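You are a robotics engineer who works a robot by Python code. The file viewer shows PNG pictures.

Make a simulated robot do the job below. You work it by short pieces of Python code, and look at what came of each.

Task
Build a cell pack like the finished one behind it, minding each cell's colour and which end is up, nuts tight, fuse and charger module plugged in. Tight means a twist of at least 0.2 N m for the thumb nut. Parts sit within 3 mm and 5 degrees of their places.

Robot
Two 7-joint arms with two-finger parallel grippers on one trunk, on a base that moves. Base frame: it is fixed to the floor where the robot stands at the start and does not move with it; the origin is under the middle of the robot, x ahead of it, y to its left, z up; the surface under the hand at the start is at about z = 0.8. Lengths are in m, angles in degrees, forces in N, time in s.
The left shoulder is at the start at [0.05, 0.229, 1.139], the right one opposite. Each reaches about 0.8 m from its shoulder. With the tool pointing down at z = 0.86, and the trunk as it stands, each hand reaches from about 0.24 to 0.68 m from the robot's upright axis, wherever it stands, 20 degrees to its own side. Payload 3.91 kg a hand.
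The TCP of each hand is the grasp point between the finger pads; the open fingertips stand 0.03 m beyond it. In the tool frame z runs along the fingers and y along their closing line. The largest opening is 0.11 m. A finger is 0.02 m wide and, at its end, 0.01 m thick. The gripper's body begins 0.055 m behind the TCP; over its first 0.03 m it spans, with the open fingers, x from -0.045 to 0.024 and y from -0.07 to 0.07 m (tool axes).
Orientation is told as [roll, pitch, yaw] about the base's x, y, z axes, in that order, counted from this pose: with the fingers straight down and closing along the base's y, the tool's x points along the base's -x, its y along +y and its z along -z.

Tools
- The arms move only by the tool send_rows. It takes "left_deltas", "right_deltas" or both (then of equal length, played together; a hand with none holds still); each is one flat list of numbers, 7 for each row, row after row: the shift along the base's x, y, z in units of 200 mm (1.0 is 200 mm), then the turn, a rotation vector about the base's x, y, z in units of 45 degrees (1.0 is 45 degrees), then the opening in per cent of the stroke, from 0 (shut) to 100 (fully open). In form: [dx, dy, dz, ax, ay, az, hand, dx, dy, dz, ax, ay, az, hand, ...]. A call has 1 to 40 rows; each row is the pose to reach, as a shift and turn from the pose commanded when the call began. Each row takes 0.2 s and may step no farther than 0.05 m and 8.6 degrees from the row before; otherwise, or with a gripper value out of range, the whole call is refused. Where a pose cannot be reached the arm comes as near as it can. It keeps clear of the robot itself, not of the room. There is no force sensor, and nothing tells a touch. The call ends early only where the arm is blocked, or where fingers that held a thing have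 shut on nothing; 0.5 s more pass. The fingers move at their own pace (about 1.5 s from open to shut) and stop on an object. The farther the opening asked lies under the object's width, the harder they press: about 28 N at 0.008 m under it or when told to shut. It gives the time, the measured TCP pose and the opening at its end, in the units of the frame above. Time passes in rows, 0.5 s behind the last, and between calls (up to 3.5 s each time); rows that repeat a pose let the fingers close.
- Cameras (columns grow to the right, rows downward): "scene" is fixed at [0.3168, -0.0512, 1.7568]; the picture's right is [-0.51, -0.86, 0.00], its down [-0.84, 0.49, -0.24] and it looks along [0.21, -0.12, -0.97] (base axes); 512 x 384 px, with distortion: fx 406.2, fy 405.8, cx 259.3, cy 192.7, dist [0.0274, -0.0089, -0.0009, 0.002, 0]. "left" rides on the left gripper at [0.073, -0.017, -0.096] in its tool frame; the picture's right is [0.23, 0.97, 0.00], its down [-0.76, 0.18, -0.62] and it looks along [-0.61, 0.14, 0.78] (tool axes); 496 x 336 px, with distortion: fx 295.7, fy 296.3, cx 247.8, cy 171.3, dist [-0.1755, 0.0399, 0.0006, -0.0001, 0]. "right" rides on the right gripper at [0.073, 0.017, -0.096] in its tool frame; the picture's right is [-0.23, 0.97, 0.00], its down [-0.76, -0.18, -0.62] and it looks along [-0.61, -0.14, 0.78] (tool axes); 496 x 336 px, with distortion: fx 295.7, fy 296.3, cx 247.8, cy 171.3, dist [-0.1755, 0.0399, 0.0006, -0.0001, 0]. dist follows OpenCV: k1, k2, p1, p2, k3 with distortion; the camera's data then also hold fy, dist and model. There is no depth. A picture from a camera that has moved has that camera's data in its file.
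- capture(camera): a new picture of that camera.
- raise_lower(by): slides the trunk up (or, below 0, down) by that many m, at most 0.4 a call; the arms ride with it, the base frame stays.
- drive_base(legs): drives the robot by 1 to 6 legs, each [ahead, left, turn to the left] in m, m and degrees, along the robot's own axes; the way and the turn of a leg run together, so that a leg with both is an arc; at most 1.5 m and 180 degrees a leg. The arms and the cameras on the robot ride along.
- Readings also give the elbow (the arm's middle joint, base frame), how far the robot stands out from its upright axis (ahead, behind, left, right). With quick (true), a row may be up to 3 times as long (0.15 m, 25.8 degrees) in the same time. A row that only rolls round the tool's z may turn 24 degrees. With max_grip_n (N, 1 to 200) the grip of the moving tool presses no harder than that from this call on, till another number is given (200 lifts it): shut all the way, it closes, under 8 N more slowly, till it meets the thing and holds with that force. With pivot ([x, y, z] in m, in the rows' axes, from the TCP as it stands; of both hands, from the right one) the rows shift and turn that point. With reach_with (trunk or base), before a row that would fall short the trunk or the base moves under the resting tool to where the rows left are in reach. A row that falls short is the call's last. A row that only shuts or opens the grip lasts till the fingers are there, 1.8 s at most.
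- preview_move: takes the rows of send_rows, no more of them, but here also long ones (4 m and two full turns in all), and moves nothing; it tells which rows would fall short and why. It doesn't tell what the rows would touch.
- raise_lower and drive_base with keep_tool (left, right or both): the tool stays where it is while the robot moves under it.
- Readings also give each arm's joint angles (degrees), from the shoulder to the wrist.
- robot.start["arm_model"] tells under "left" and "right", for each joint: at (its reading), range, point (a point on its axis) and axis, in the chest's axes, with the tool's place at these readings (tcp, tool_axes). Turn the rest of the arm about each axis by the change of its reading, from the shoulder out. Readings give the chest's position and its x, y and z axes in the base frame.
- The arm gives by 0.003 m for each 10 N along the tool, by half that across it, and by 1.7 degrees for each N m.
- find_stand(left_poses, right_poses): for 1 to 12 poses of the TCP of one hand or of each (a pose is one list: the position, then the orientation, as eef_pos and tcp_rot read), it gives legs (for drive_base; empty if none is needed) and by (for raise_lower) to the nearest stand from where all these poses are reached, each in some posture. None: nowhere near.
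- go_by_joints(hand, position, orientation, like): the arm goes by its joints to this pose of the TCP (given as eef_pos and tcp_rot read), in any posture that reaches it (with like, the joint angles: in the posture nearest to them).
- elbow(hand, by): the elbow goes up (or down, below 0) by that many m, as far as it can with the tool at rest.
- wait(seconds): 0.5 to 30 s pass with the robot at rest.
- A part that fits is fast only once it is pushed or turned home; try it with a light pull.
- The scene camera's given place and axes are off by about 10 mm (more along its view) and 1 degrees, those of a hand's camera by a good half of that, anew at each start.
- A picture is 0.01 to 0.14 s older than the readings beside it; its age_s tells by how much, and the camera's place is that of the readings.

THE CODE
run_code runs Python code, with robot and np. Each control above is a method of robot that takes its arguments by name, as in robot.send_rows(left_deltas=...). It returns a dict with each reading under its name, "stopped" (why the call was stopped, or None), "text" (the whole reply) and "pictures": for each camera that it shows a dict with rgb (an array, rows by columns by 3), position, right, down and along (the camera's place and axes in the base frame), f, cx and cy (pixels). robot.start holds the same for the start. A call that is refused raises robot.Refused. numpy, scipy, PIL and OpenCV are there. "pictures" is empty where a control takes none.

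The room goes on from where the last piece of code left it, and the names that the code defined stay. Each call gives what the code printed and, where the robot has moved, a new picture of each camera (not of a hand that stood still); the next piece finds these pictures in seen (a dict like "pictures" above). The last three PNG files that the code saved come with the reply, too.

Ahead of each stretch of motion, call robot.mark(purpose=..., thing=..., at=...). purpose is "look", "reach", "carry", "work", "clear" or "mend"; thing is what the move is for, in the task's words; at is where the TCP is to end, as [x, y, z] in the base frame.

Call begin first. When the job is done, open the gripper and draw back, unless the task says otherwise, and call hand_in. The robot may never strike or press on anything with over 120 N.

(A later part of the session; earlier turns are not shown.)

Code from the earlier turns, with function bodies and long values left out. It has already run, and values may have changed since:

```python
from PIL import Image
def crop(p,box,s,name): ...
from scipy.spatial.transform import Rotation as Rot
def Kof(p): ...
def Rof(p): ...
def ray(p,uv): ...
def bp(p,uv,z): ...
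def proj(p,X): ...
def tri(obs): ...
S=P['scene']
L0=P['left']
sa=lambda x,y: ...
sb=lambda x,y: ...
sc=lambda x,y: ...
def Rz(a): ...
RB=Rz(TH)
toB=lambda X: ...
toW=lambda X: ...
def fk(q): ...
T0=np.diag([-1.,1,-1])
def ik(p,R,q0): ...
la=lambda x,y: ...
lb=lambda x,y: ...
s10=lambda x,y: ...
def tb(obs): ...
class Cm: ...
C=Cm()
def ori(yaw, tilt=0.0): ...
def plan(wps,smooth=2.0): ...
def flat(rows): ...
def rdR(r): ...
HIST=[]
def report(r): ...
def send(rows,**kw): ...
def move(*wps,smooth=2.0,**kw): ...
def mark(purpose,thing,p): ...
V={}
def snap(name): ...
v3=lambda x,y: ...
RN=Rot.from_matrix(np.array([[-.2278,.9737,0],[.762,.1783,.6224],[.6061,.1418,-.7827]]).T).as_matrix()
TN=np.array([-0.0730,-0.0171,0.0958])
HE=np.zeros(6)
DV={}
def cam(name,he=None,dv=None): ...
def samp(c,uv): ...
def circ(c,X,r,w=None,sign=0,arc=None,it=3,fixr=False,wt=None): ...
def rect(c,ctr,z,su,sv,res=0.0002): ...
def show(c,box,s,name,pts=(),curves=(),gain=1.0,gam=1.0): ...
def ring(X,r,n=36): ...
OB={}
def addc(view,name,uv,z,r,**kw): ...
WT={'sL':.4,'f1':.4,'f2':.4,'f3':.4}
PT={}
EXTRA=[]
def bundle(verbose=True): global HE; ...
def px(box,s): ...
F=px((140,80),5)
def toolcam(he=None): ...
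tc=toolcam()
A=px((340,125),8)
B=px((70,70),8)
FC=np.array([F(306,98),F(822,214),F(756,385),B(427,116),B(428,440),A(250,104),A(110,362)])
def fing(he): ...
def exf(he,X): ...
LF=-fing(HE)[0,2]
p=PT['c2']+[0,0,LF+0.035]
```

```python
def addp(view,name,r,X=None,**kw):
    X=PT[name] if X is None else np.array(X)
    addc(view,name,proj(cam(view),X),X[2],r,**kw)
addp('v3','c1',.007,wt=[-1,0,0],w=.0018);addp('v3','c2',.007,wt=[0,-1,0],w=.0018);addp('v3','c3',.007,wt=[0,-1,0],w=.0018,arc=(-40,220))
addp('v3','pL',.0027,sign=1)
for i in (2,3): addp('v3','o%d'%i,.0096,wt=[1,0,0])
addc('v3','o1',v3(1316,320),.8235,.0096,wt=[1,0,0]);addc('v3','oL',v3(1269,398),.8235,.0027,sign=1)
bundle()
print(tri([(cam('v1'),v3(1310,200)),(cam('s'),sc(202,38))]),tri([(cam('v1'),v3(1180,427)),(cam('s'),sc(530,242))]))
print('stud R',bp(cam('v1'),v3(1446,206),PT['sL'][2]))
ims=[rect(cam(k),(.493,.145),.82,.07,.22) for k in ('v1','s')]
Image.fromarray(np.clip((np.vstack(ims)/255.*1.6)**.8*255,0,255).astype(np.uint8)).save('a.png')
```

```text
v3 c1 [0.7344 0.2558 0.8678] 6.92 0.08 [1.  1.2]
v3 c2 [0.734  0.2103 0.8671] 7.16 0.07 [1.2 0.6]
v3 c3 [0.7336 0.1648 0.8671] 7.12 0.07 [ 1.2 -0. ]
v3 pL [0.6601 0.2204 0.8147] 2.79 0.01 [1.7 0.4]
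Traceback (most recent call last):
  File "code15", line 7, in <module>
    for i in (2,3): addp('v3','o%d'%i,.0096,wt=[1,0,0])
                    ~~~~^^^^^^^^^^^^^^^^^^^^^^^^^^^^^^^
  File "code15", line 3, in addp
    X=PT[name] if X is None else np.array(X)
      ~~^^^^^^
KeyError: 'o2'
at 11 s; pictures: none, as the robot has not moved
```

```python
for i,a in ((1,(1316,320)),(2,(1364,242)),(3,(1413,157))): addc('v3','o%d'%i,v3(*a),.8235,.0096,wt=[1,0,0])
addc('v3','oL',v3(1269,398),.8235,.0027,sign=1)
bundle()
print(tri([(cam('v1'),v3(1310,200)),(cam('s'),sc(202,38))]),tri([(cam('v1'),v3(1180,427)),(cam('s'),sc(530,242))]))
print('stud R',bp(cam('v1'),v3(1446,206),PT['sL'][2]))
ims=[rect(cam(k),(.493,.145),.82,.07,.22) for k in ('v1','s')]
Image.fromarray(np.clip((np.vstack(ims)/255.*1.6)**.8*255,0,255).astype(np.uint8)).save('a.png')
def chk():
    for p,R,o,r in HIST:
        a,b,_=fk(r['left_joint angles']);print(p,((toB(r['left_eef_pos'])-p)*1e3).round(1),'fk',((a+[.18,0,1.1396]-p)*1e3).round(1),np.degrees(Rot.from_matrix(b@T0@R.T).as_rotvec()).round(2),'chest',toB(r['chest position']),r['trunk travel left (down, up)'])
chk()
```

```text
v3 o1 [0.5893 0.199  0.8235] 9.46 0.01 [-0.   0.6]
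v3 o2 [0.5891 0.1768 0.8235] 9.47 0.01 [-0.3  0.5]
v3 o3 [0.5889 0.1545 0.8235] 9.47 0.01 [-0.1  0.6]
v3 oL [0.5894 0.2222 0.8235] 2.65 0.1 [ 0.  -0.2]
HE [  8.18   1.65 -10.78] [-0.15 -0.06  0.21] sd [0.44 0.27 1.48] [0.08 0.1  0.07]
s dv [-0.42 -0.48 -0.15] [-0.03  0.04 -0.04] rms 0.09 []
v0 dv [ 0.02 -0.09 -0.11] [-0.01  0.01 -0.01] rms 0.13 []
v1 dv [-0.07  0.3   0.19] [ 0.02 -0.    0.03] rms 0.13 []
v2 dv [-0.03 -0.2   0.07] [-0.01  0.    0.01] rms 0.16 []
v3 dv [ 0.13  0.06 -0.13] [-0.    0.   -0.02] rms 0.04 []
c1 [0.7347 0.2543 0.8709] [0.3 0.5 1.8]
c2 [0.7343 0.2096 0.8698] [0.3 0.4 1.8]
c3 [0.7339 0.1648 0.8696] [0.3 0.3 1.8]
c4 [0.7332 0.1198 0.8698] [0.3 0.3 1.9]
f1 [0.8666 0.2327 0.9508] [1.2 1.2 2.1]
f2 [0.8679 0.2325 0.8821] [1.4 1.3 2.6]
f3 [0.8193 0.2542 0.8822] [1.  1.3 2.5]
g1 [0.879  0.1814 0.9706] [0.7 0.5 2.1]
g2 [0.8774 0.1618 0.9705] [0.7 0.4 2.1]
g3 [0.8735 0.187  0.9689] [0.7 0.5 2.1]
g4 [0.8692 0.1266 0.9537] [0.6 0.3 2.1]
g5 [0.8691 0.1171 0.9534] [0.6 0.3 2.2]
k1 [0.6604 0.1192 0.8264] [0.3 0.4 1.9]
k2 [0.6603 0.1094 0.8262] [0.3 0.4 1.9]
o2 [0.5921 0.1765 0.8279] [0.6 0.4 1.9]
o3 [0.5916 0.1547 0.8275] [0.6 0.4 1.8]
o4 [0.5907 0.1331 0.8259] [0.5 0.4 1.8]
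o5 [0.5904 0.1112 0.8259] [0.5 0.4 1.8]
o6 [0.5902 0.0891 0.8256] [0.5 0.4 1.8]
oR [0.59   0.0664 0.8257] [0.5 0.4 1.8]
pL [0.6614 0.2197 0.8185] [0.4 0.4 1.9]
pR [0.6605 0.0639 0.8163] [0.5 0.5 2.1]
sL [0.4947 0.2228 0.8905] [0.7 0.6 1.8]
(array([0.4932, 0.09  , 0.8228]), [array([ 0.2, -0.1]), array([0.1, 0.1])]) (array([0.4943, 0.1998, 0.8237]), [array([ 0.1, -0.1]), array([0.1, 0.2])])
stud R [0.4949 0.0669 0.8905]
[0.715 0.11  1.06 ] [ 1.5  0.5 -0.2] fk [-0.1  0.4  0.7] [0.07 0.24 0.05] chest [0.1819 0.001  1.1388] [-0.359, 0.144]
[0.93  0.144 1.045] [ 0.3 -1.5  0.7] fk [-0.9 -0.9  0.5] [ 0.09 -0.1  -0.24] chest [0.1819 0.001  1.1388] [-0.359, 0.144]
[0.7347 0.2101 0.9313] [0.6 0.3 0.1] fk [-0.4  1.1 -0.1] [-0.1  -0.06  0.06] chest [0.1819 0.001  1.1392] [-0.359, 0.144]
at 11 s; pictures: a.png
```

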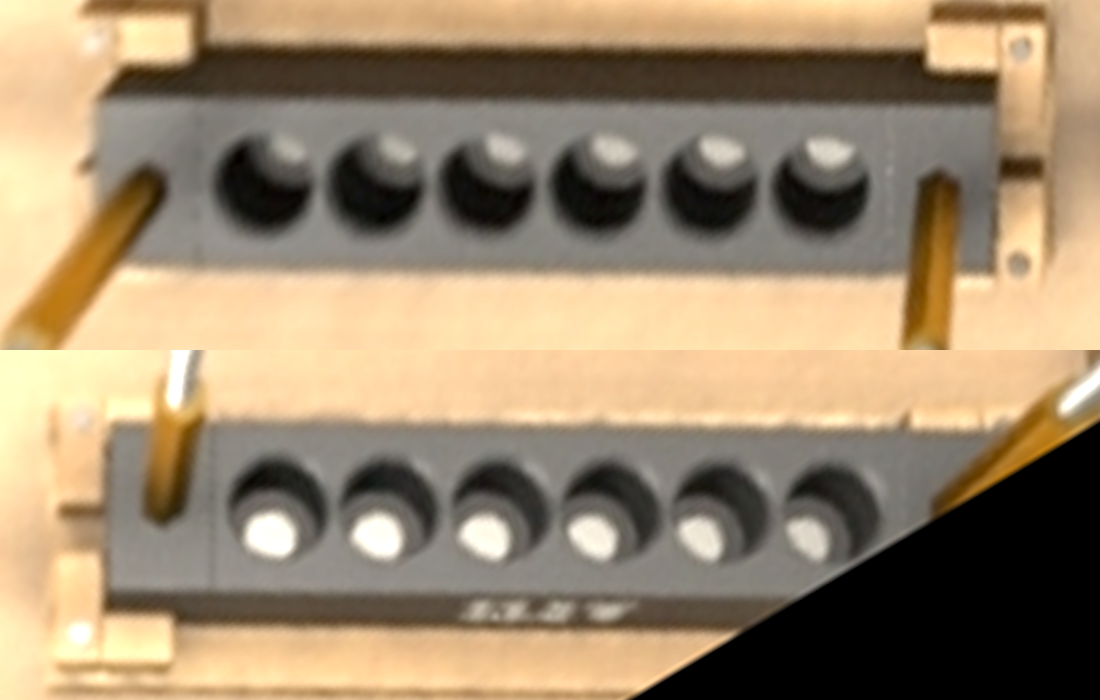

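```python
FKO=np.array([.181,-.0004,1.1393])
def fkp(r):
    a,b,_=fk(r['left_joint angles']);return a+FKO+[0,0,-(r['trunk travel left (down, up)'][0]+.359)],b@T0
def estpose(name):
    v=V[name];v.setdefault('pc',v['p'].copy());v.setdefault('Rc',v['R'].copy());r=v['r']
    pf,Rf=fkp(r);Rc=RB.T@Rof(v['pic'])@RN.T
    R=Rot.from_matrix([Rf,rdR(r),Rc]).mean().as_matrix()
    pc=toB(v['pic']['position'])-R@TN
    v['p']=.4*pf+.3*toB(r['left_eef_pos'])+.3*pc;v['R']=R
    print(name,'est-cmd',((v['p']-v['pc'])*1e3).round(1),np.degrees(Rot.from_matrix(R@v['Rc'].T).as_rotvec()).round(2),'fk',((pf-v['pc'])*1e3).round(1),'cam',((pc-v['pc'])*1e3).round(1))
for k in ('v0','v1','v2','v3'): estpose(k)
_snap=snap
def snap(name):
    _snap(name);estpose(name);return cam(name)
def exl(he,X):
    zs=np.array([X[n][2] for n in ('o2','o3','o4','o5','o6','oR')]);zc=np.array([X[n][2] for n in ('c2','c3','c4')])
    return np.r_[(zs-zs.mean())/.0001,(X['pL'][2]-X['pR'][2])/.0001,(zc-zc.mean())/.0001]
EXTRA[:]=[exf,exl];bundle();LF=-fing(HE)[0,2];print(LF)
c=PT['c2'];ZG=c[2]-0.025+LF
g=[c[0],c[1],ZG]
mark("reach","teal cell",g)
rows=plan([dict(p=g,v=.02)]);rows.append((rows[-1][0],rows[-1][1],0.0))
send(rows,max_grip_n=25)
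show(snap('g1'),(140,40,380,280),4,'a.png')
```

```text
v0 est-cmd [ 0.3 -0.3 -0. ] [ 0.04 -0.02  0.01] fk [ 1.  -0.  -0.1] cam [-0.2 -1.   0.6]
v1 est-cmd [ 1.1  0.1 -0. ] [0.03 0.23 0.09] fk [ 0.9 -0.   0.4] cam [ 1.  -0.1 -0.4]
v2 est-cmd [ 0.1 -1.5  0.4] [ 0.05 -0.02 -0.2 ] fk [ 0.1 -1.3  0.2] cam [ 0.  -1.8  0.5]
v3 est-cmd [ 0.3  0.2 -0.1] [-0.09 -0.08 -0.03] fk [ 0.6  0.7 -0.4] cam [-0.4 -0.5  0.2]
HE [ 7.98  1.79 -9.85] [-0.2  -0.01  0.13] sd [0.42 0.26 1.47] [0.08 0.1  0.07]
s dv [-0.1  -0.29  0.02] [-0.06  0.01  0.02] rms 0.1 []
v0 dv [ 0.1  -0.04  0.  ] [ 0. -0.  0.] rms 0.12 []
v1 dv [-0.19  0.13  0.17] [-0.   -0.    0.03] rms 0.12 []
v2 dv [-0.03 -0.03  0.04] [0. 0. 0.] rms 0.15 []
v3 dv [ 0.12 -0.02 -0.22] [ 0.    0.01 -0.03] rms 0.06 []
c1 [0.7352 0.2542 0.8712] [0.3 0.5 1.8]
c2 [0.7348 0.2095 0.8701] [0.3 0.4 1.8]
c3 [0.7342 0.1645 0.8701] [0.3 0.3 1.8]
c4 [0.7336 0.1195 0.8701] [0.3 0.3 1.8]
f1 [0.8672 0.2323 0.9512] [1.2 1.2 2.1]
f2 [0.8682 0.232  0.8827] [1.3 1.2 2.6]
f3 [0.8197 0.2539 0.8826] [1.  1.2 2.5]
g1 [0.8791 0.1805 0.9717] [0.7 0.4 2.1]
g2 [0.8774 0.1609 0.9717] [0.7 0.4 2.1]
g3 [0.8736 0.1861 0.97  ] [0.7 0.5 2.1]
g4 [0.8691 0.1259 0.955 ] [0.6 0.3 2.1]
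g5 [0.869  0.1163 0.9548] [0.6 0.3 2.2]
k1 [0.6605 0.1189 0.8268] [0.3 0.3 1.9]
k2 [0.6605 0.109  0.8273] [0.3 0.3 1.8]
o2 [0.5914 0.1767 0.827 ] [0.4 0.4 1.7]
o3 [0.5912 0.1547 0.827 ] [0.4 0.4 1.7]
o4 [0.5909 0.1326 0.827 ] [0.4 0.4 1.7]
o5 [0.5907 0.1107 0.827 ] [0.4 0.4 1.7]
o6 [0.5905 0.0887 0.827 ] [0.4 0.4 1.7]
oR [0.5903 0.0659 0.827 ] [0.5 0.4 1.7]
pL [0.6617 0.2197 0.8183] [0.3 0.4 1.8]
pR [0.6602 0.0637 0.8183] [0.4 0.4 1.8]
sL [0.4948 0.2225 0.8917] [0.7 0.6 1.8]
0.02776077413200736
t 14.1 cmd [0.7348 0.2095 0.8728] err mm [ 2.4 -0.2  1.3] deg [-0.2 -0.1  0. ] open 0.0173 q [90.6, 33.4, -105.3, 74.4, -85.4, 75.6, -49.6] stopped None
g1 est-cmd [ 1.4 -0.1  1.4] [-0.12 -0.08 -0.01] fk [0.9 0.  1.7] cam [ 1.  -0.2  1.3]
at 14 s; pictures: scene, left, a.png
```

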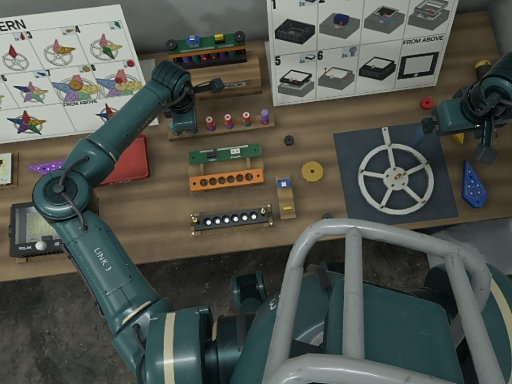

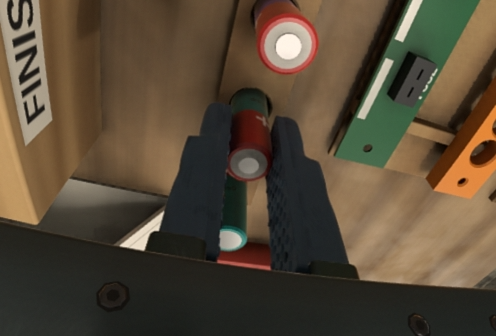

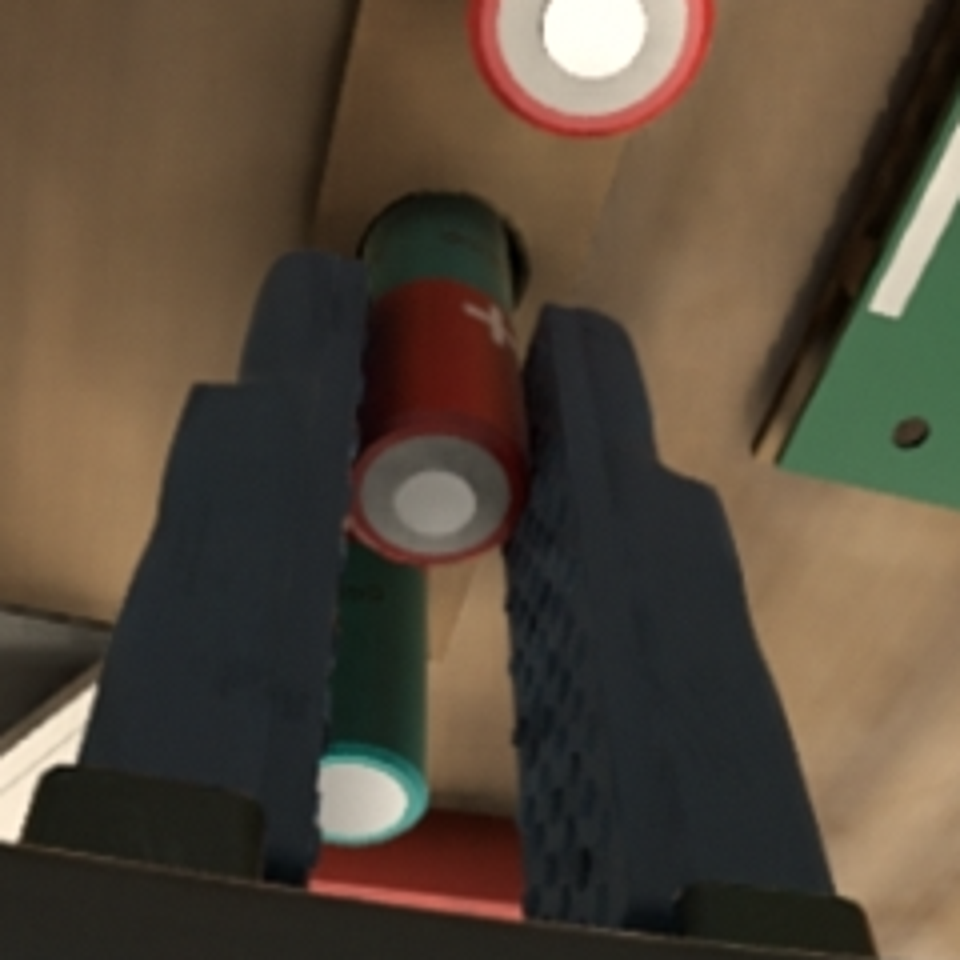

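```python
H1=np.array([0.4943,0.1996]);ZH=0.906
mark("carry","teal cell",[*H1,0.877])
move(dict(p=[C.p[0],C.p[1],0.905],v=.02),dict(p=[C.p[0],C.p[1],0.94],v=.025),dict(p=[*H1,0.94],v=.042),dict(p=[*H1,ZH],v=.014))
c=snap('a1');show(c,(130,0,390,240),4,'a.png',gain=1.6,gam=.8)
Image.fromarray(np.clip((rect(c,(.494,.19),.825,.06,.11,.0001)/255.*2)**.8*255,0,255).astype(np.uint8)).save('b.png')
```

```text
t 17.2 cmd [0.4943 0.1996 0.906 ] err mm [ 1.4 -1.2  0.4] deg [-0.2  0.  -0. ] open 0.0173 q [97.6, 57.9, -108.3, 135.2, -95.7, 78.7, -12.8] stopped None
a1 est-cmd [ 1.4 -1.1  0.9] [-0.12 -0.08 -0.04] fk [ 1.7 -0.9  0.9] cam [ 1.  -1.3  1.3]
at 17 s; pictures: scene, left, a.png, b.png
```

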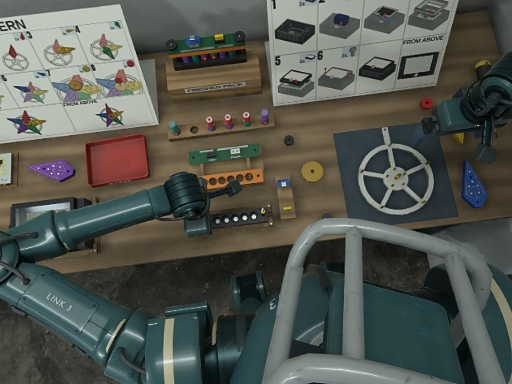

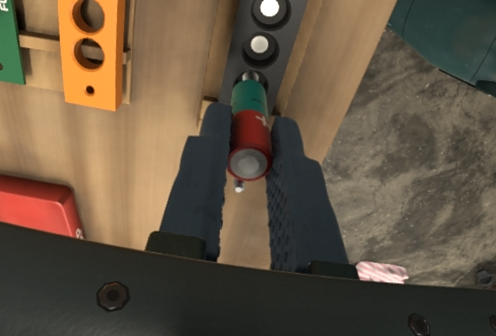

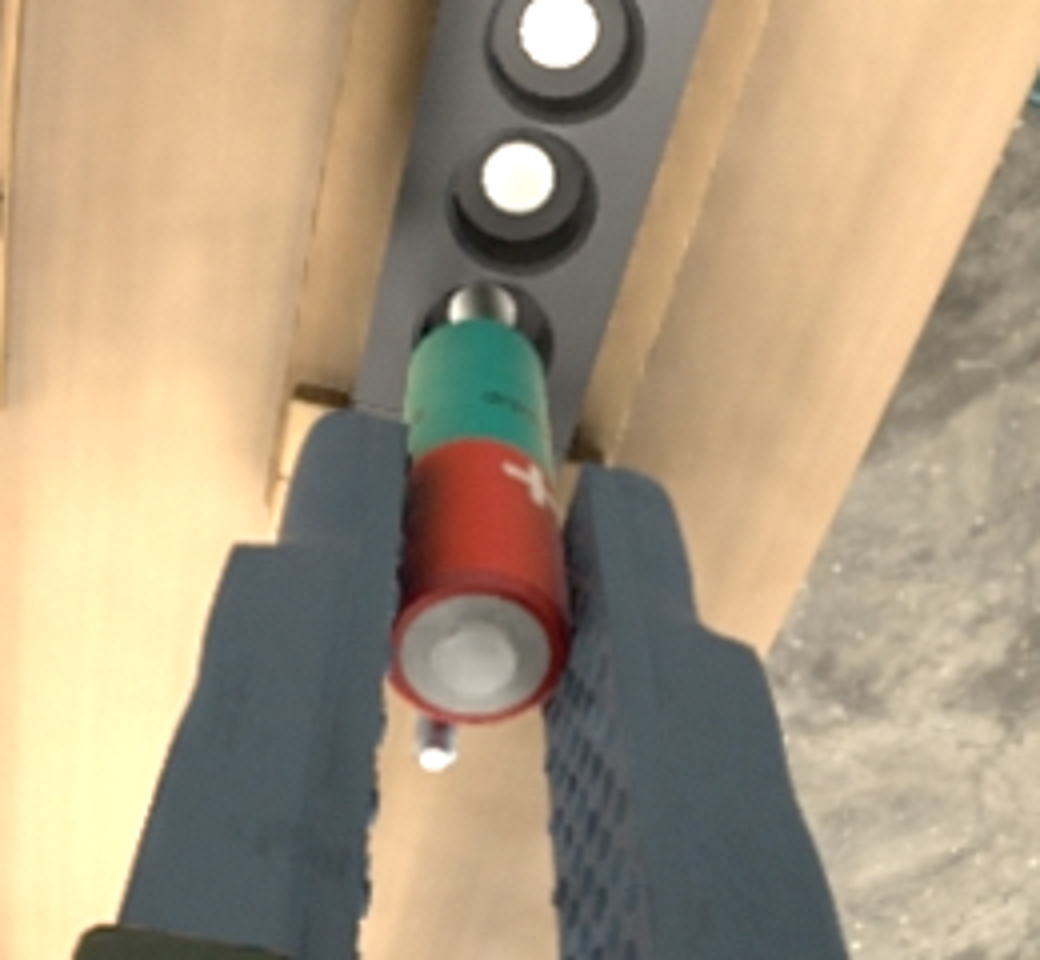

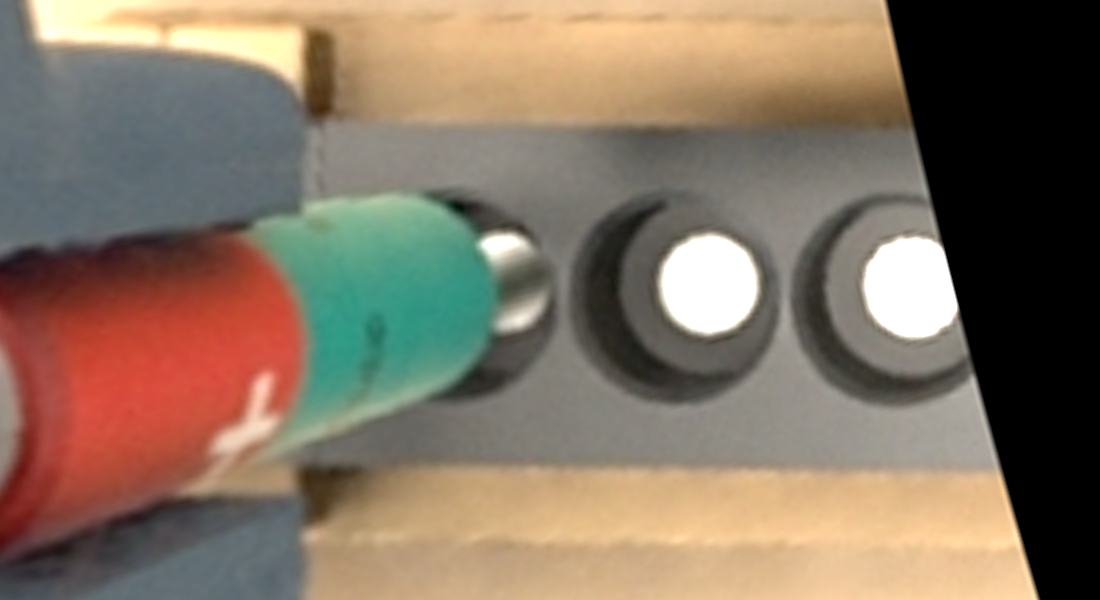

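```python
addp('g1','c3',.007,wt=[0,-1,0],w=.0015);addp('g1','pL',.0027,sign=1)
addp('g1','oL',.0027,X=[.5919,.2218,.827],sign=1);addp('a1','oL',.0027,X=[.5919,.2218,.827],sign=1)
addp('a1','o1',.0094,X=[.5917,.1988,.827],wt=[1,0,0],w=.001)
OB[('a1','sL')]=px((130,0),4)(434,756)
addp('a1','d2',.0055,X=[.4942,.1776,.807],sign=-1)
addp('s','d2',.0055,X=[.4942,.1776,.807],sign=-1)
bundle();LF=-fing(HE)[0,2];print(LF)
c=cam('a1')
for z in (.823,.825,.827):
    print(z,circ(c,[.4942,.1775,z],.0105,w=.001,sign=1),circ(c,[.4942,.1555,z],.0105,w=.001,sign=1,arc=(-10,200)),circ(c,[.4944,.1996,z],.0105,w=.001,sign=1,arc=(180,360)))
zt=V['a1']['p'][2]-(V['g1']['p'][2]-PT['c2'][2]);print('top z',zt,'tcp',V['a1']['p']+DV['a1'][:3])
print('top',circ(c,[.4957,.1985,zt],.007,wt=[0,-1,0],w=.0012))
print('bottom',circ(c,[.4957,.1985,zt-.063],.009,wt=[1,-1,0],w=.0015,arc=(185,355)))
```

```text
g1 c3 [0.7347 0.1647 0.8701] 7.14 0.01 [-1.6  0.3]
g1 pL [0.6614 0.2203 0.8183] 2.82 0.01 [0.  0.9]
g1 oL [0.5906 0.2223 0.827 ] 2.58 0.1 [1.  0.9]
a1 oL [0.5921 0.2212 0.827 ] 2.75 0.09 [-0.4 -0.9]
a1 o1 [0.5918 0.1982 0.827 ] 9.42 0.05 [-0.1 -1.1]
a1 d2 [0.4939 0.1785 0.807 ] 5.29 0.0 [0.1 1.6]
s d2 [0.4942 0.179  0.807 ] 8.91 0.77 [1.  0.6]
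HE [ 7.95  1.87 -9.75] [-0.24 -0.03  0.16] sd [0.37 0.24 1.44] [0.07 0.08 0.06]
a1 dv [0.13 0.19 0.06] [ 0.01 -0.01  0.01] rms 0.05 []
g1 dv [-0.34 -0.09 -0.58] [-0.01 -0.04 -0.01] rms 0.08 []
s dv [-0.08 -0.43  0.03] [-0.08  0.03  0.05] rms 0.08 []
v0 dv [ 0.16 -0.    0.05] [ 0.01 -0.01 -0.  ] rms 0.13 []
v1 dv [-0.16  0.05  0.25] [-0.01  0.01  0.03] rms 0.13 []
v2 dv [-0.04  0.01  0.05] [0. 0. 0.] rms 0.15 []
v3 dv [ 0.22 -0.1   0.02] [ 0.    0.04 -0.02] rms 0.09 []
c1 [0.7353 0.2541 0.8715] [0.2 0.5 1.7]
c2 [0.7348 0.2095 0.8703] [0.2 0.3 1.7]
c3 [0.7344 0.1645 0.8703] [0.2 0.3 1.7]
c4 [0.7338 0.1195 0.8703] [0.3 0.3 1.7]
d2 [0.4941 0.1787 0.8075] [0.3 0.4 1.8]
f1 [0.8673 0.2324 0.9514] [1.2 1.1 2.1]
f2 [0.8683 0.2321 0.883 ] [1.3 1.2 2.5]
f3 [0.8198 0.2539 0.8829] [1.  1.2 2.4]
g1 [0.879  0.1804 0.9721] [0.7 0.4 2.1]
g2 [0.8774 0.1608 0.9721] [0.6 0.4 2.1]
g3 [0.8735 0.186  0.9704] [0.6 0.5 2.1]
g4 [0.8691 0.1259 0.9553] [0.6 0.3 2. ]
g5 [0.869  0.1164 0.9551] [0.6 0.3 2.1]
k1 [0.6607 0.1188 0.8271] [0.3 0.3 1.8]
k2 [0.6607 0.1089 0.8277] [0.3 0.3 1.7]
o1 [0.5919 0.1984 0.8274] [0.3 0.3 1.5]
o2 [0.5916 0.1765 0.8274] [0.4 0.3 1.6]
o3 [0.5914 0.1545 0.8274] [0.4 0.3 1.6]
o4 [0.5911 0.1325 0.8274] [0.4 0.3 1.6]
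o5 [0.5909 0.1106 0.8274] [0.4 0.3 1.6]
o6 [0.5908 0.0885 0.8274] [0.4 0.4 1.6]
oL [0.5921 0.2213 0.8277] [0.3 0.3 1.5]
oR [0.5905 0.0658 0.8274] [0.4 0.4 1.6]
pL [0.6618 0.2196 0.8188] [0.3 0.3 1.6]
pR [0.6603 0.0636 0.8188] [0.4 0.4 1.6]
sL [0.4951 0.2225 0.892 ] [0.4 0.5 1.6]
0.027650255928394457
0.823 (array([0.4942, 0.1784, 0.823 ]), np.float64(0.010802069628419344), 0.051333905245592656) (array([0.494 , 0.1559, 0.823 ]), np.float64(0.01079883662972979), 0.052757483424380885) (array([0.494 , 0.2003, 0.823 ]), np.float64(0.01008218605237268), 0.08774799584971606)
0.825 (array([0.4944, 0.1778, 0.825 ]), np.float64(0.010673958968533197), 0.04940101406551711) (array([0.4942, 0.1556, 0.825 ]), np.float64(0.010670117788896998), 0.05105646314594939) (array([0.4942, 0.1995, 0.825 ]), np.float64(0.009971320160674988), 0.08345747409809964)
0.827 (array([0.4946, 0.1773, 0.827 ]), np.float64(0.01054462850058204), 0.05029985255132138) (array([0.4944, 0.1554, 0.827 ]), np.float64(0.010544386786660202), 0.049438045164232336) (array([0.4944, 0.1987, 0.827 ]), np.float64(0.00985197902683716), 0.05882965941781358)
top z 0.9028510226276968 tcp [0.4958 0.1987 0.9069]
top (array([0.4956, 0.1998, 0.9029]), np.float64(0.0071256418109929606), 0.055798284233749516)
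bottom (array([0.4961, 0.1997, 0.8399]), np.float64(0.009461824205491904), 0.08195494986951157)
at 17 s; pictures: none, as the robot has not moved
```

```python
q=C.p[:2]+[-.0011,-.0002]
move(dict(p=[*q,0.898],v=.008),dict(p=[*q,0.8745],v=.008))
c=snap('b1');show(c,(130,0,390,240),4,'a.png',gain=1.6,gam=.8)
print('top',circ(c,[.4947,.1996,V['b1']['p'][2]-.004],.007,wt=[0,-1,0],w=.0012),V['b1']['p'])
print(circ(c,[.4942,.1775,.826],.0105,w=.001,sign=1))
```

```text
t 18.7 cmd [0.4932 0.1994 0.8745] err mm [ 2.1 -1.3  4.5] deg [ 0.1 -0.1 -0. ] open 0.0172 q [93.5, 57.1, -110.4, 134.2, -101.1, 76.3, -11.9] stopped None
b1 est-cmd [ 1.7 -0.6  4.2] [ 0.1  -0.06  0.  ] fk [ 1.5 -0.5  4. ] cam [ 1.5 -0.1  4.1]
top (array([0.4946, 0.1999, 0.8747]), np.float64(0.007132245127891434), 0.05319054855988832) [0.4949 0.1988 0.8787]
(array([0.4942, 0.177 , 0.826 ]), np.float64(0.009970019715334384), 0.16765913435838262)
at 19 s; pictures: scene, left, a.png
```

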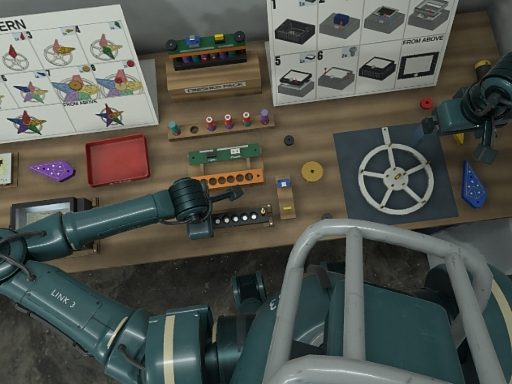

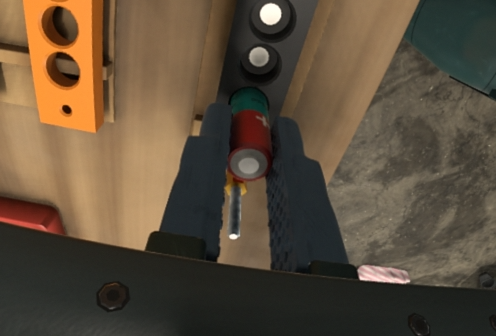

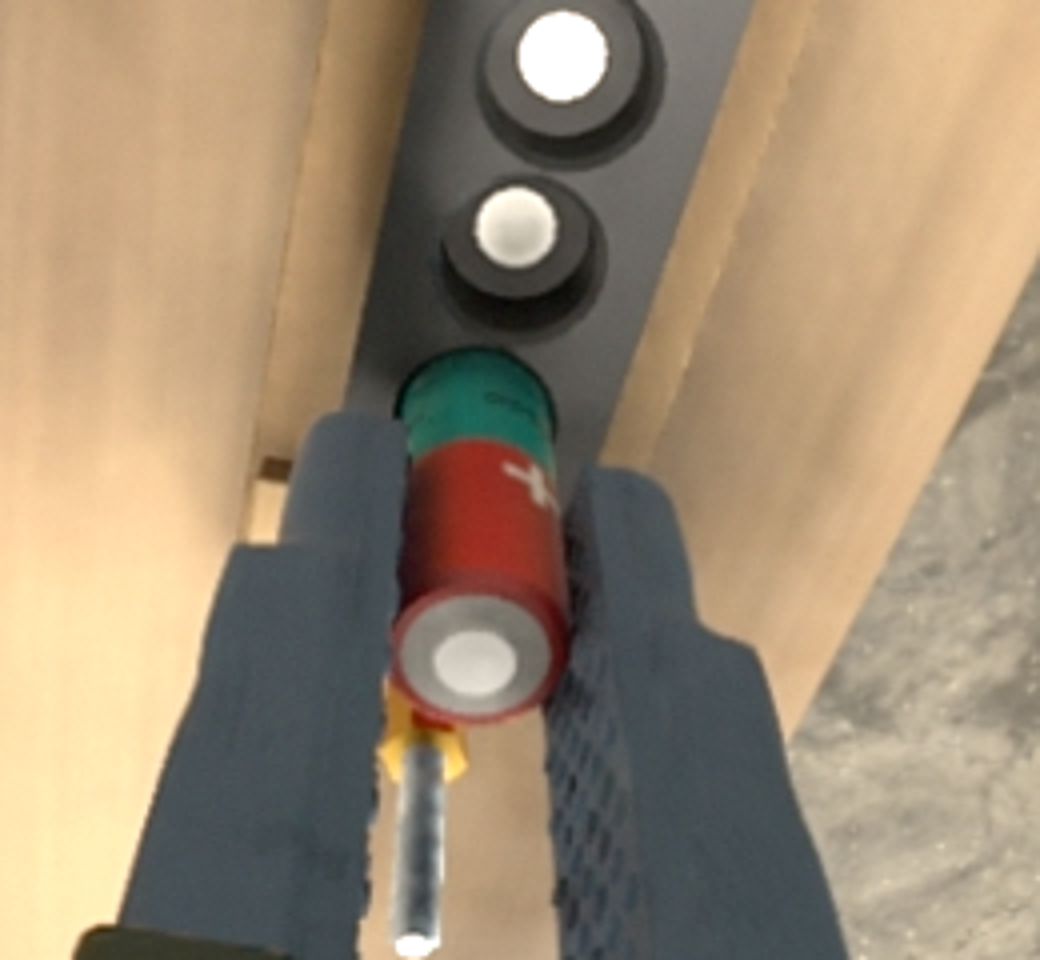

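```python
for k in ('a1','b1'):
    for z in (.808,.811):
        a=circ(cam(k),[.4942,.178,z],.0053,sign=-1,w=.0015);b=circ(cam(k),[.494,.156,z],.0053,sign=-1,w=.0015,arc=(-50,230));print(k,z,a[0],a[1],b[0],a[0]-b[0])
HOLE=lambda i:np.array([0.4947,0.1996])+(i-1)*np.array([-.00021,-.022])
CELL={i:PT['c%d'%i][:2].copy() for i in (1,2,3,4)}
for i in (5,6): CELL[i]=bp(cam('v0'),OB[('v0','c%d'%i)],.8703 if i==5 else .8712)[:2]
print(CELL)
def hold(o): return (C.p.copy(),C.R.copy(),o)
def release(o,thing):
    mark("clear",thing,C.p);return [hold(o)]
def fetch(ci,hi,thing):
    g=[*(CELL[ci]+[-.0009,.0002]),0.8728];h=HOLE(hi)+[-.0015,.0001]
    mark("reach",thing,g)
    rows=[hold(.04)];C.o=.04
    rows+=plan([dict(p=[*C.p[:2],.942],v=.03),dict(p=[*g[:2],.938],v=.044),dict(p=g,v=.02)])
    rows.append((rows[-1][0],rows[-1][1],0.0));r=send(rows)
    assert .015<r['left_opening']<.02
    mark("carry",thing,[*h,.877])
    move(dict(p=[*g[:2],0.905],v=.02),dict(p=[*g[:2],0.948],v=.028),dict(p=[h[0]+.06,h[1],0.956],v=.044),dict(p=[*h,0.956],v=.035),dict(p=[*h,ZH],v=.016))
def check(name,hi,wt):
    c=snap(name);tp=V[name]['p'];h=HOLE(hi)
    top=circ(c,[tp[0],tp[1]+.001,tp[2]-.0035],.007,wt=wt,w=.0018);print('top',top)
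    bot=circ(c,[*top[0][:2],tp[2]-.0665],.009,w=.0012,arc=(185,355),fixr=True);print('bottom',bot)
    if hi<6:
        d=circ(c,[*HOLE(hi+1),ZD],.0052,sign=-1,w=.002);print('disc',d);h=d[0][:2]+[.00021,.022]
    print('hole',h,'corr',((h-top[0][:2])*1e3).round(1),((h-bot[0][:2])*1e3).round(1))
    show(c,(130,0,390,240),4,'a.png',gain=1.6,gam=.8,curves=[ring([*h,.826],.0105),ring(bot[0],.009,18)])
ZD=.8105
fetch(3,2,"purple cell");check('a2',2,[0,-1,0])
```

```text
a1 0.808 [0.4942 0.1785 0.808 ] 0.005275191904463749 [0.4939 0.1559 0.808 ] [0.0002 0.0227 0.    ]
a1 0.811 [0.4944 0.1778 0.811 ] 0.005190345392402875 [0.4942 0.1555 0.811 ] [0.0002 0.0223 0.    ]
b1 0.808 [0.4944 0.1785 0.808 ] 0.005245802636276039 [0.4943 0.156  0.808 ] [0.0002 0.0226 0.    ]
b1 0.811 [0.4947 0.1777 0.811 ] 0.005141715648008177 [0.4946 0.1555 0.811 ] [0.0002 0.0222 0.    ]
{1: array([0.7353, 0.2541]), 2: array([0.7348, 0.2095]), 3: array([0.7344, 0.1645]), 4: array([0.7338, 0.1195]), 5: array([0.7333, 0.0745]), 6: array([0.7325, 0.0298])}
t 23.5 cmd [0.7335 0.1647 0.8728] err mm [1.7 0.2 0.2] deg [ 0.1 -0.1 -0.1] open 0.0172 q [89.5, 27.9, -103.7, 73.5, -86.5, 76.6, -44.8] stopped None
t 26.8 cmd [0.493  0.1777 0.906 ] err mm [ 1.4 -0.8  0.8] deg [0.1 0.  0. ] open 0.0172 q [96.9, 53.1, -107.4, 134.9, -95.6, 78.8, -8.2] stopped None
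a2 est-cmd [ 1.  -0.5  0.4] [ 0.15 -0.04  0.  ] fk [ 1.1 -0.1  0.9] cam [ 0.4 -0.8 -0.7]
top (array([0.4938, 0.1781, 0.9029]), np.float64(0.007110870391655181), 0.003733345083588996)
bottom (array([0.4938, 0.1776, 0.8399]), np.float64(0.00900029863771745), 0.12230870640270695)
disc (array([0.4944, 0.1556, 0.8105]), np.float64(0.0051443438816378235), 0.010593331380163475)
hole [0.4946 0.1776] corr [ 0.8 -0.5] [ 0.8 -0.1]
at 27 s; pictures: scene, left, a.png
```

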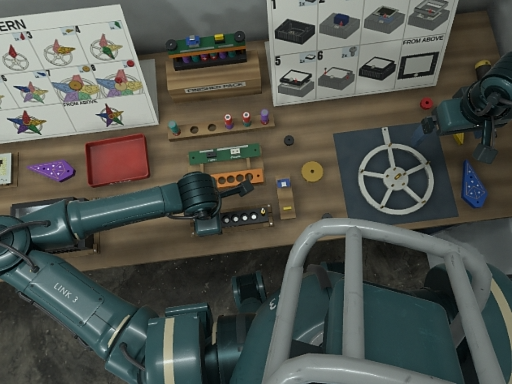

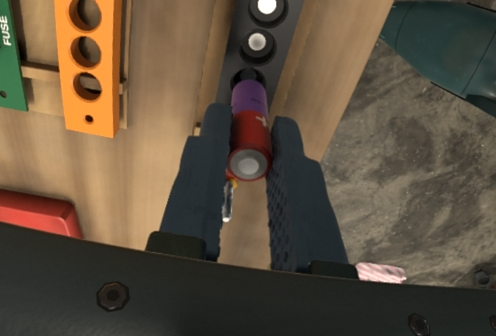

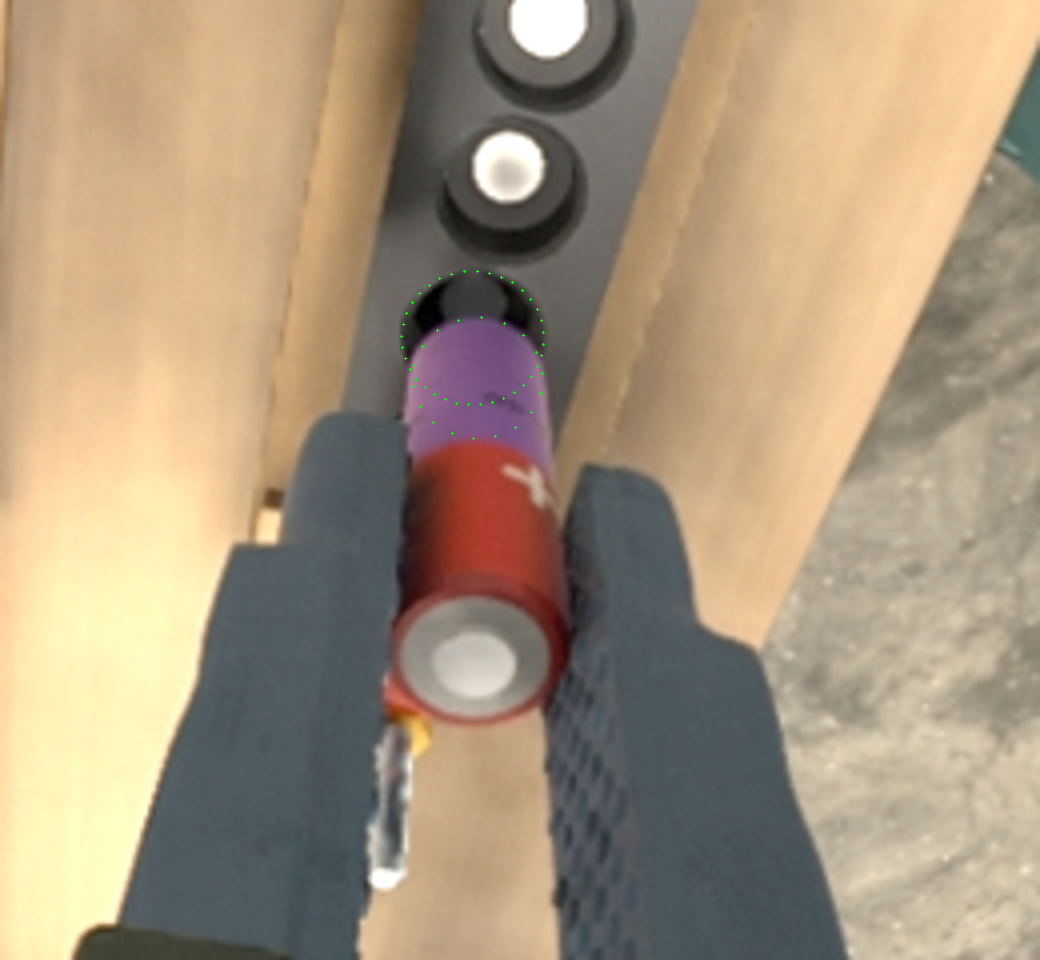

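```python
def seat(du,dv,z=0.8762):
    q=C.p[:2]+[du*1e-3,dv*1e-3]
    r=move(dict(p=[*q,0.898],v=.009),dict(p=[*q,z],v=.009))
    zz=fkp(r)[0][2];print('seated z',zz);assert zz<.8805
for foot,top in (((158,124),(120,4)),((274,106),(267,0))):
    f=toB(bp(S,foot,.8));d=toB(ray(S,top)[0]);o=toB(S['position']);print(f,o+d*(f[1]-o[1])/d[1])
seat(.6,-.2)
```

```text
[0.757 0.28  0.8  ] [0.8934 0.28   1.0679]
[ 0.7696 -0.0178  0.8   ] [ 0.9367 -0.0178  0.9815]
t 28.3 cmd [0.4936 0.1775 0.8762] err mm [ 1.8 -1.2  3.2] deg [ 0.2 -0.1 -0.1] open 0.0172 q [93.7, 51.7, -110.7, 133.4, -100.9, 75.8, -7.4] stopped None
seated z 0.877226811823628
at 28 s; pictures: scene, left
```

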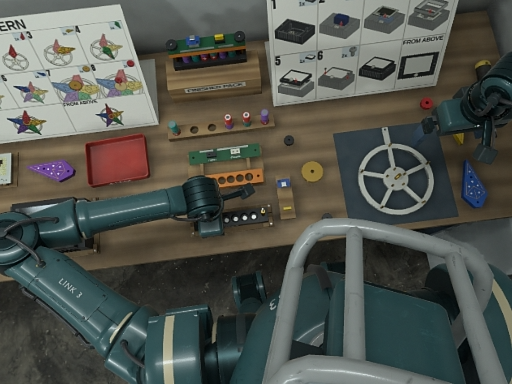

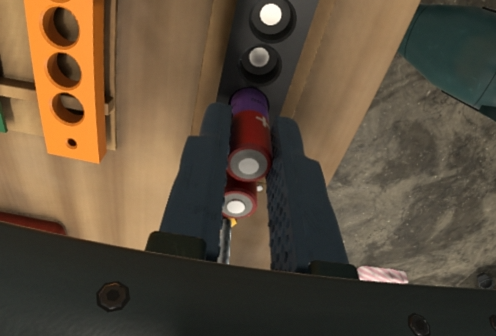

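```python
def fetch(ci,hi,thing):
    g=[*(CELL[ci]+[-.0009,.0002]),0.8728];h=HOLE(hi)+[-.0011,.0001]
    mark("clear","cell",[*C.p[:2],.942]);send([hold(.04)]) if False else None
    mark("reach",thing,g)
    rows=[hold(.04)];C.o=.04
    rows+=plan([dict(p=[*C.p[:2],.942],v=.03),dict(p=[*g[:2],.938],v=.044),dict(p=g,v=.02)])
    rows.append((rows[-1][0],rows[-1][1],0.0));r=send(rows)
    assert .015<r['left_opening']<.02
    mark("carry",thing,[*h,.877])
    move(dict(p=[*g[:2],0.905],v=.02),dict(p=[*g[:2],0.952],v=.026),dict(p=[h[0]+.06,h[1],0.956],v=.044),dict(p=[*h,0.956],v=.035),dict(p=[*h,ZH],v=.016))
fetch(1,3,"teal cell, plus end down");check('a3',3,[-1,0,0])
```

```text
t 33.2 cmd [0.7344 0.2543 0.8728] err mm [2.2 0.1 0.1] deg [ 0.   0.  -0.1] open 0.0172 q [90.7, 38.3, -105.8, 74.4, -85.3, 75.3, -54.7] stopped None
t 36.8 cmd [0.4932 0.1557 0.906 ] err mm [ 2.3  0.3 -1.8] deg [ 0.   0.  -0.1] open 0.0172 q [97.4, 47.9, -107.9, 133.8, -95.2, 77.6, -4.4] stopped None
a3 est-cmd [ 1.5 -0.  -0.3] [ 0.02 -0.09 -0.09] fk [ 1.3 -0.3 -0.1] cam [ 0.8 -0.   0.8]
top (array([0.4944, 0.1574, 0.9022]), np.float64(0.006965180560954081), 0.011289699696953419)
bottom (array([0.4945, 0.1565, 0.8392]), np.float64(0.009000320029716753), 0.1453342920234857)
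disc (array([0.4945, 0.1339, 0.8105]), np.float64(0.005160544176916532), 0.015088811841643297)
hole [0.4947 0.1559] corr [ 0.4 -1.6] [ 0.2 -0.7]
at 37 s; pictures: scene, left, a.png
```

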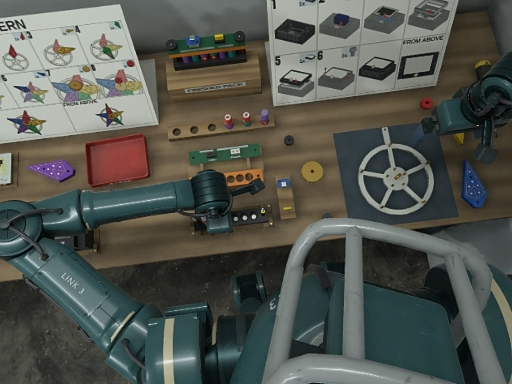

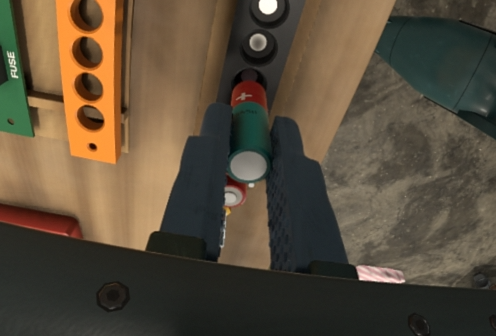

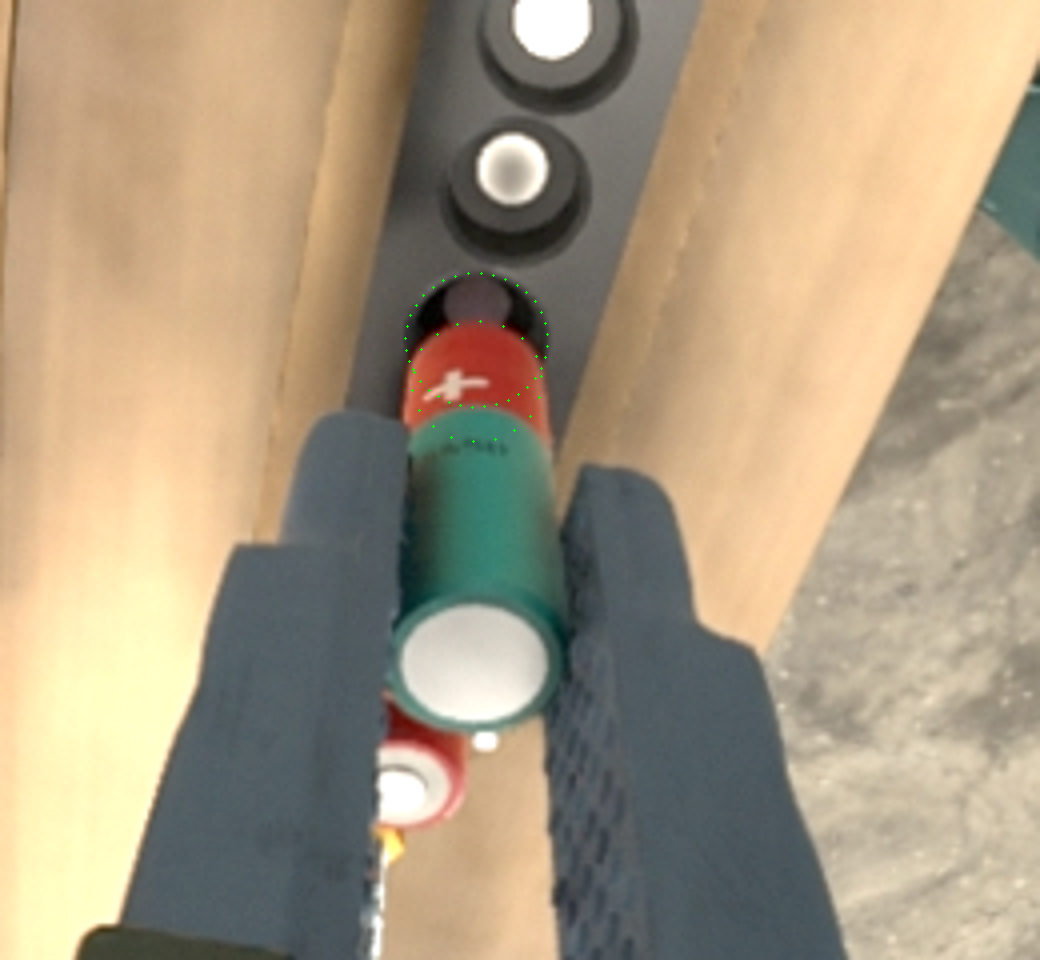

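```python
seat(.1,-.4)
fetch(6,4,"purple cell, plus end down");check('a4',4,[0,-1,0])
```

```text
t 38.2 cmd [0.4933 0.1553 0.8762] err mm [-0.1  0.   3.1] deg [ 0.1 -0.  -0.1] open 0.0172 q [93.7, 47.2, -110.1, 132.6, -100.2, 75.6, -3.8] stopped None
seated z 0.8787652749343837
t 43.0 cmd [0.7316 0.03   0.8728] err mm [ 2.3 -0.3 -0.6] deg [ 0.1 -0.1 -0.1] open 0.0172 q [88.4, 7.9, -102.9, 61.3, -85.2, 77.6, -36.9] stopped None
t 46.5 cmd [0.493  0.1337 0.906 ] err mm [1.1 0.7 0. ] deg [-0.1  0.1 -0. ] open 0.0172 q [96.8, 42.9, -107.0, 132.4, -94.6, 77.6, -0.8] stopped None
a4 est-cmd [0.9 0.1 0. ] [ 0.04  0.1  -0.03] fk [ 0.6 -0.1 -0.4] cam [ 1.1 -0.2  0.6]
top (array([0.4936, 0.1353, 0.9025]), np.float64(0.00695994640275697), 0.009157883301587344)
bottom (array([0.4936, 0.1344, 0.8395]), np.float64(0.009000288850556372), 0.1172408804452213)
disc (array([0.4939, 0.1127, 0.8105]), np.float64(0.0051636910212277745), 0.09318629542127022)
hole [0.4941 0.1347] corr [ 0.6 -0.6] [0.6 0.3]
at 47 s; pictures: scene, left, a.png
```

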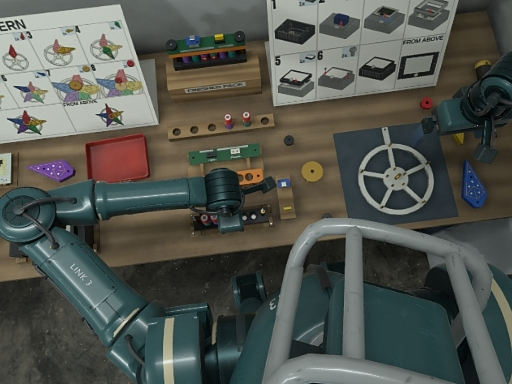

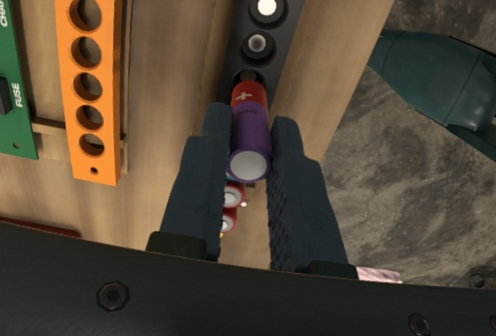

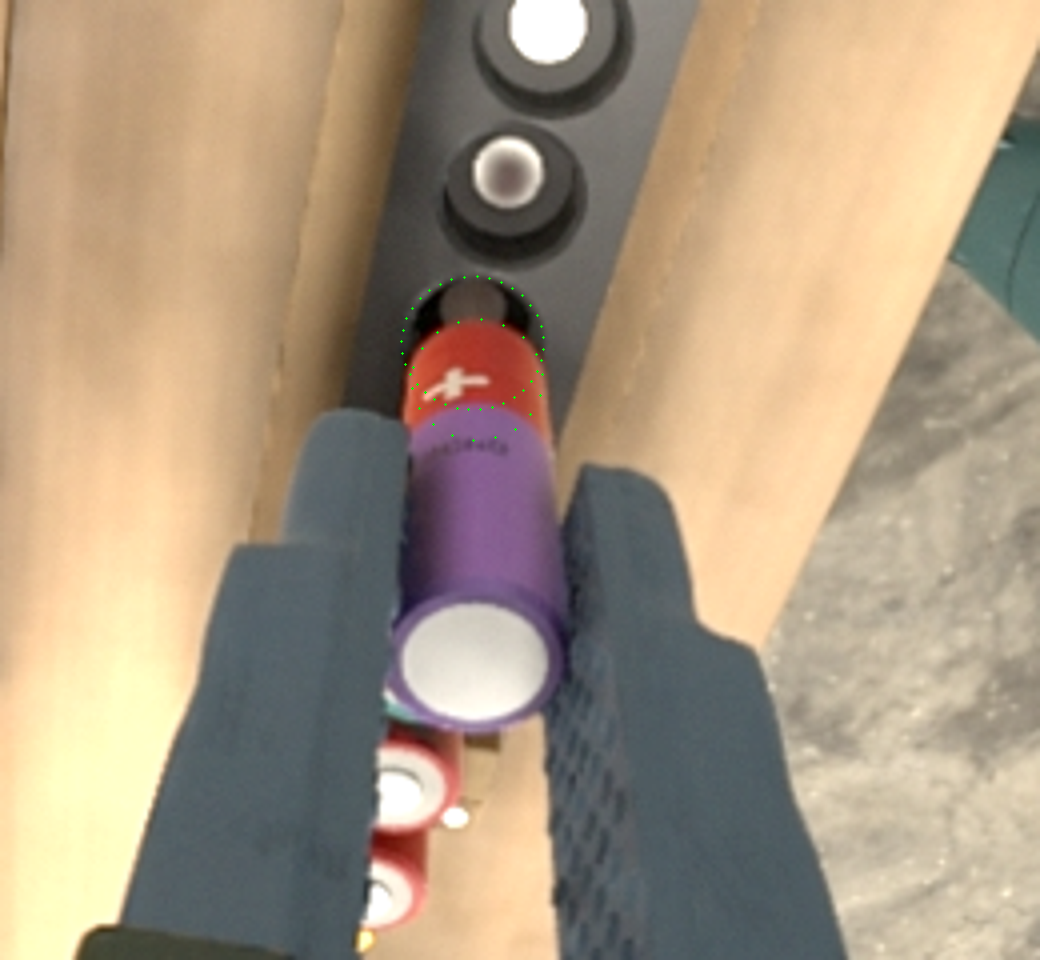

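```python
seat(.4,.3)
fetch(5,5,"teal cell");check('a5',5,[0,-1,0])
```

```text
t 47.9 cmd [0.4934 0.134  0.8762] err mm [ 1.4 -0.4  3.1] deg [ 0.   0.  -0.1] open 0.0172 q [94.3, 41.9, -110.4, 131.0, -99.2, 74.8, -0.3] stopped None
seated z 0.8784818394424725
t 52.7 cmd [0.7324 0.0747 0.8728] err mm [ 1.6  0.3 -0.8] deg [ 0.2 -0.1 -0.1] open 0.0172 q [88.5, 15.2, -102.8, 66.9, -86.2, 77.4, -38.6] stopped None
t 56.1 cmd [0.4928 0.1117 0.906 ] err mm [1.5 0.2 0.1] deg [ 0.2 -0.  -0.1] open 0.0171 q [96.7, 37.9, -106.5, 130.8, -94.2, 77.3, 2.5] stopped None
a5 est-cmd [ 0.7 -0.6  0.2] [ 0.13 -0.03 -0.13] fk [ 0.7 -0.3 -0.3] cam [-0.1 -1.7  0.9]
top (array([0.4934, 0.1111, 0.9027]), np.float64(0.007063027409953914), 0.008842935121652212)
bottom (array([0.4933, 0.1107, 0.8397]), np.float64(0.009000292201769948), 0.06889062977036287)
disc (array([0.494 , 0.09  , 0.8105]), np.float64(0.005169931517530328), 0.01080662134479108)
hole [0.4942 0.112 ] corr [0.8 0.9] [0.8 1.3]
at 56 s; pictures: scene, left, a.png
```

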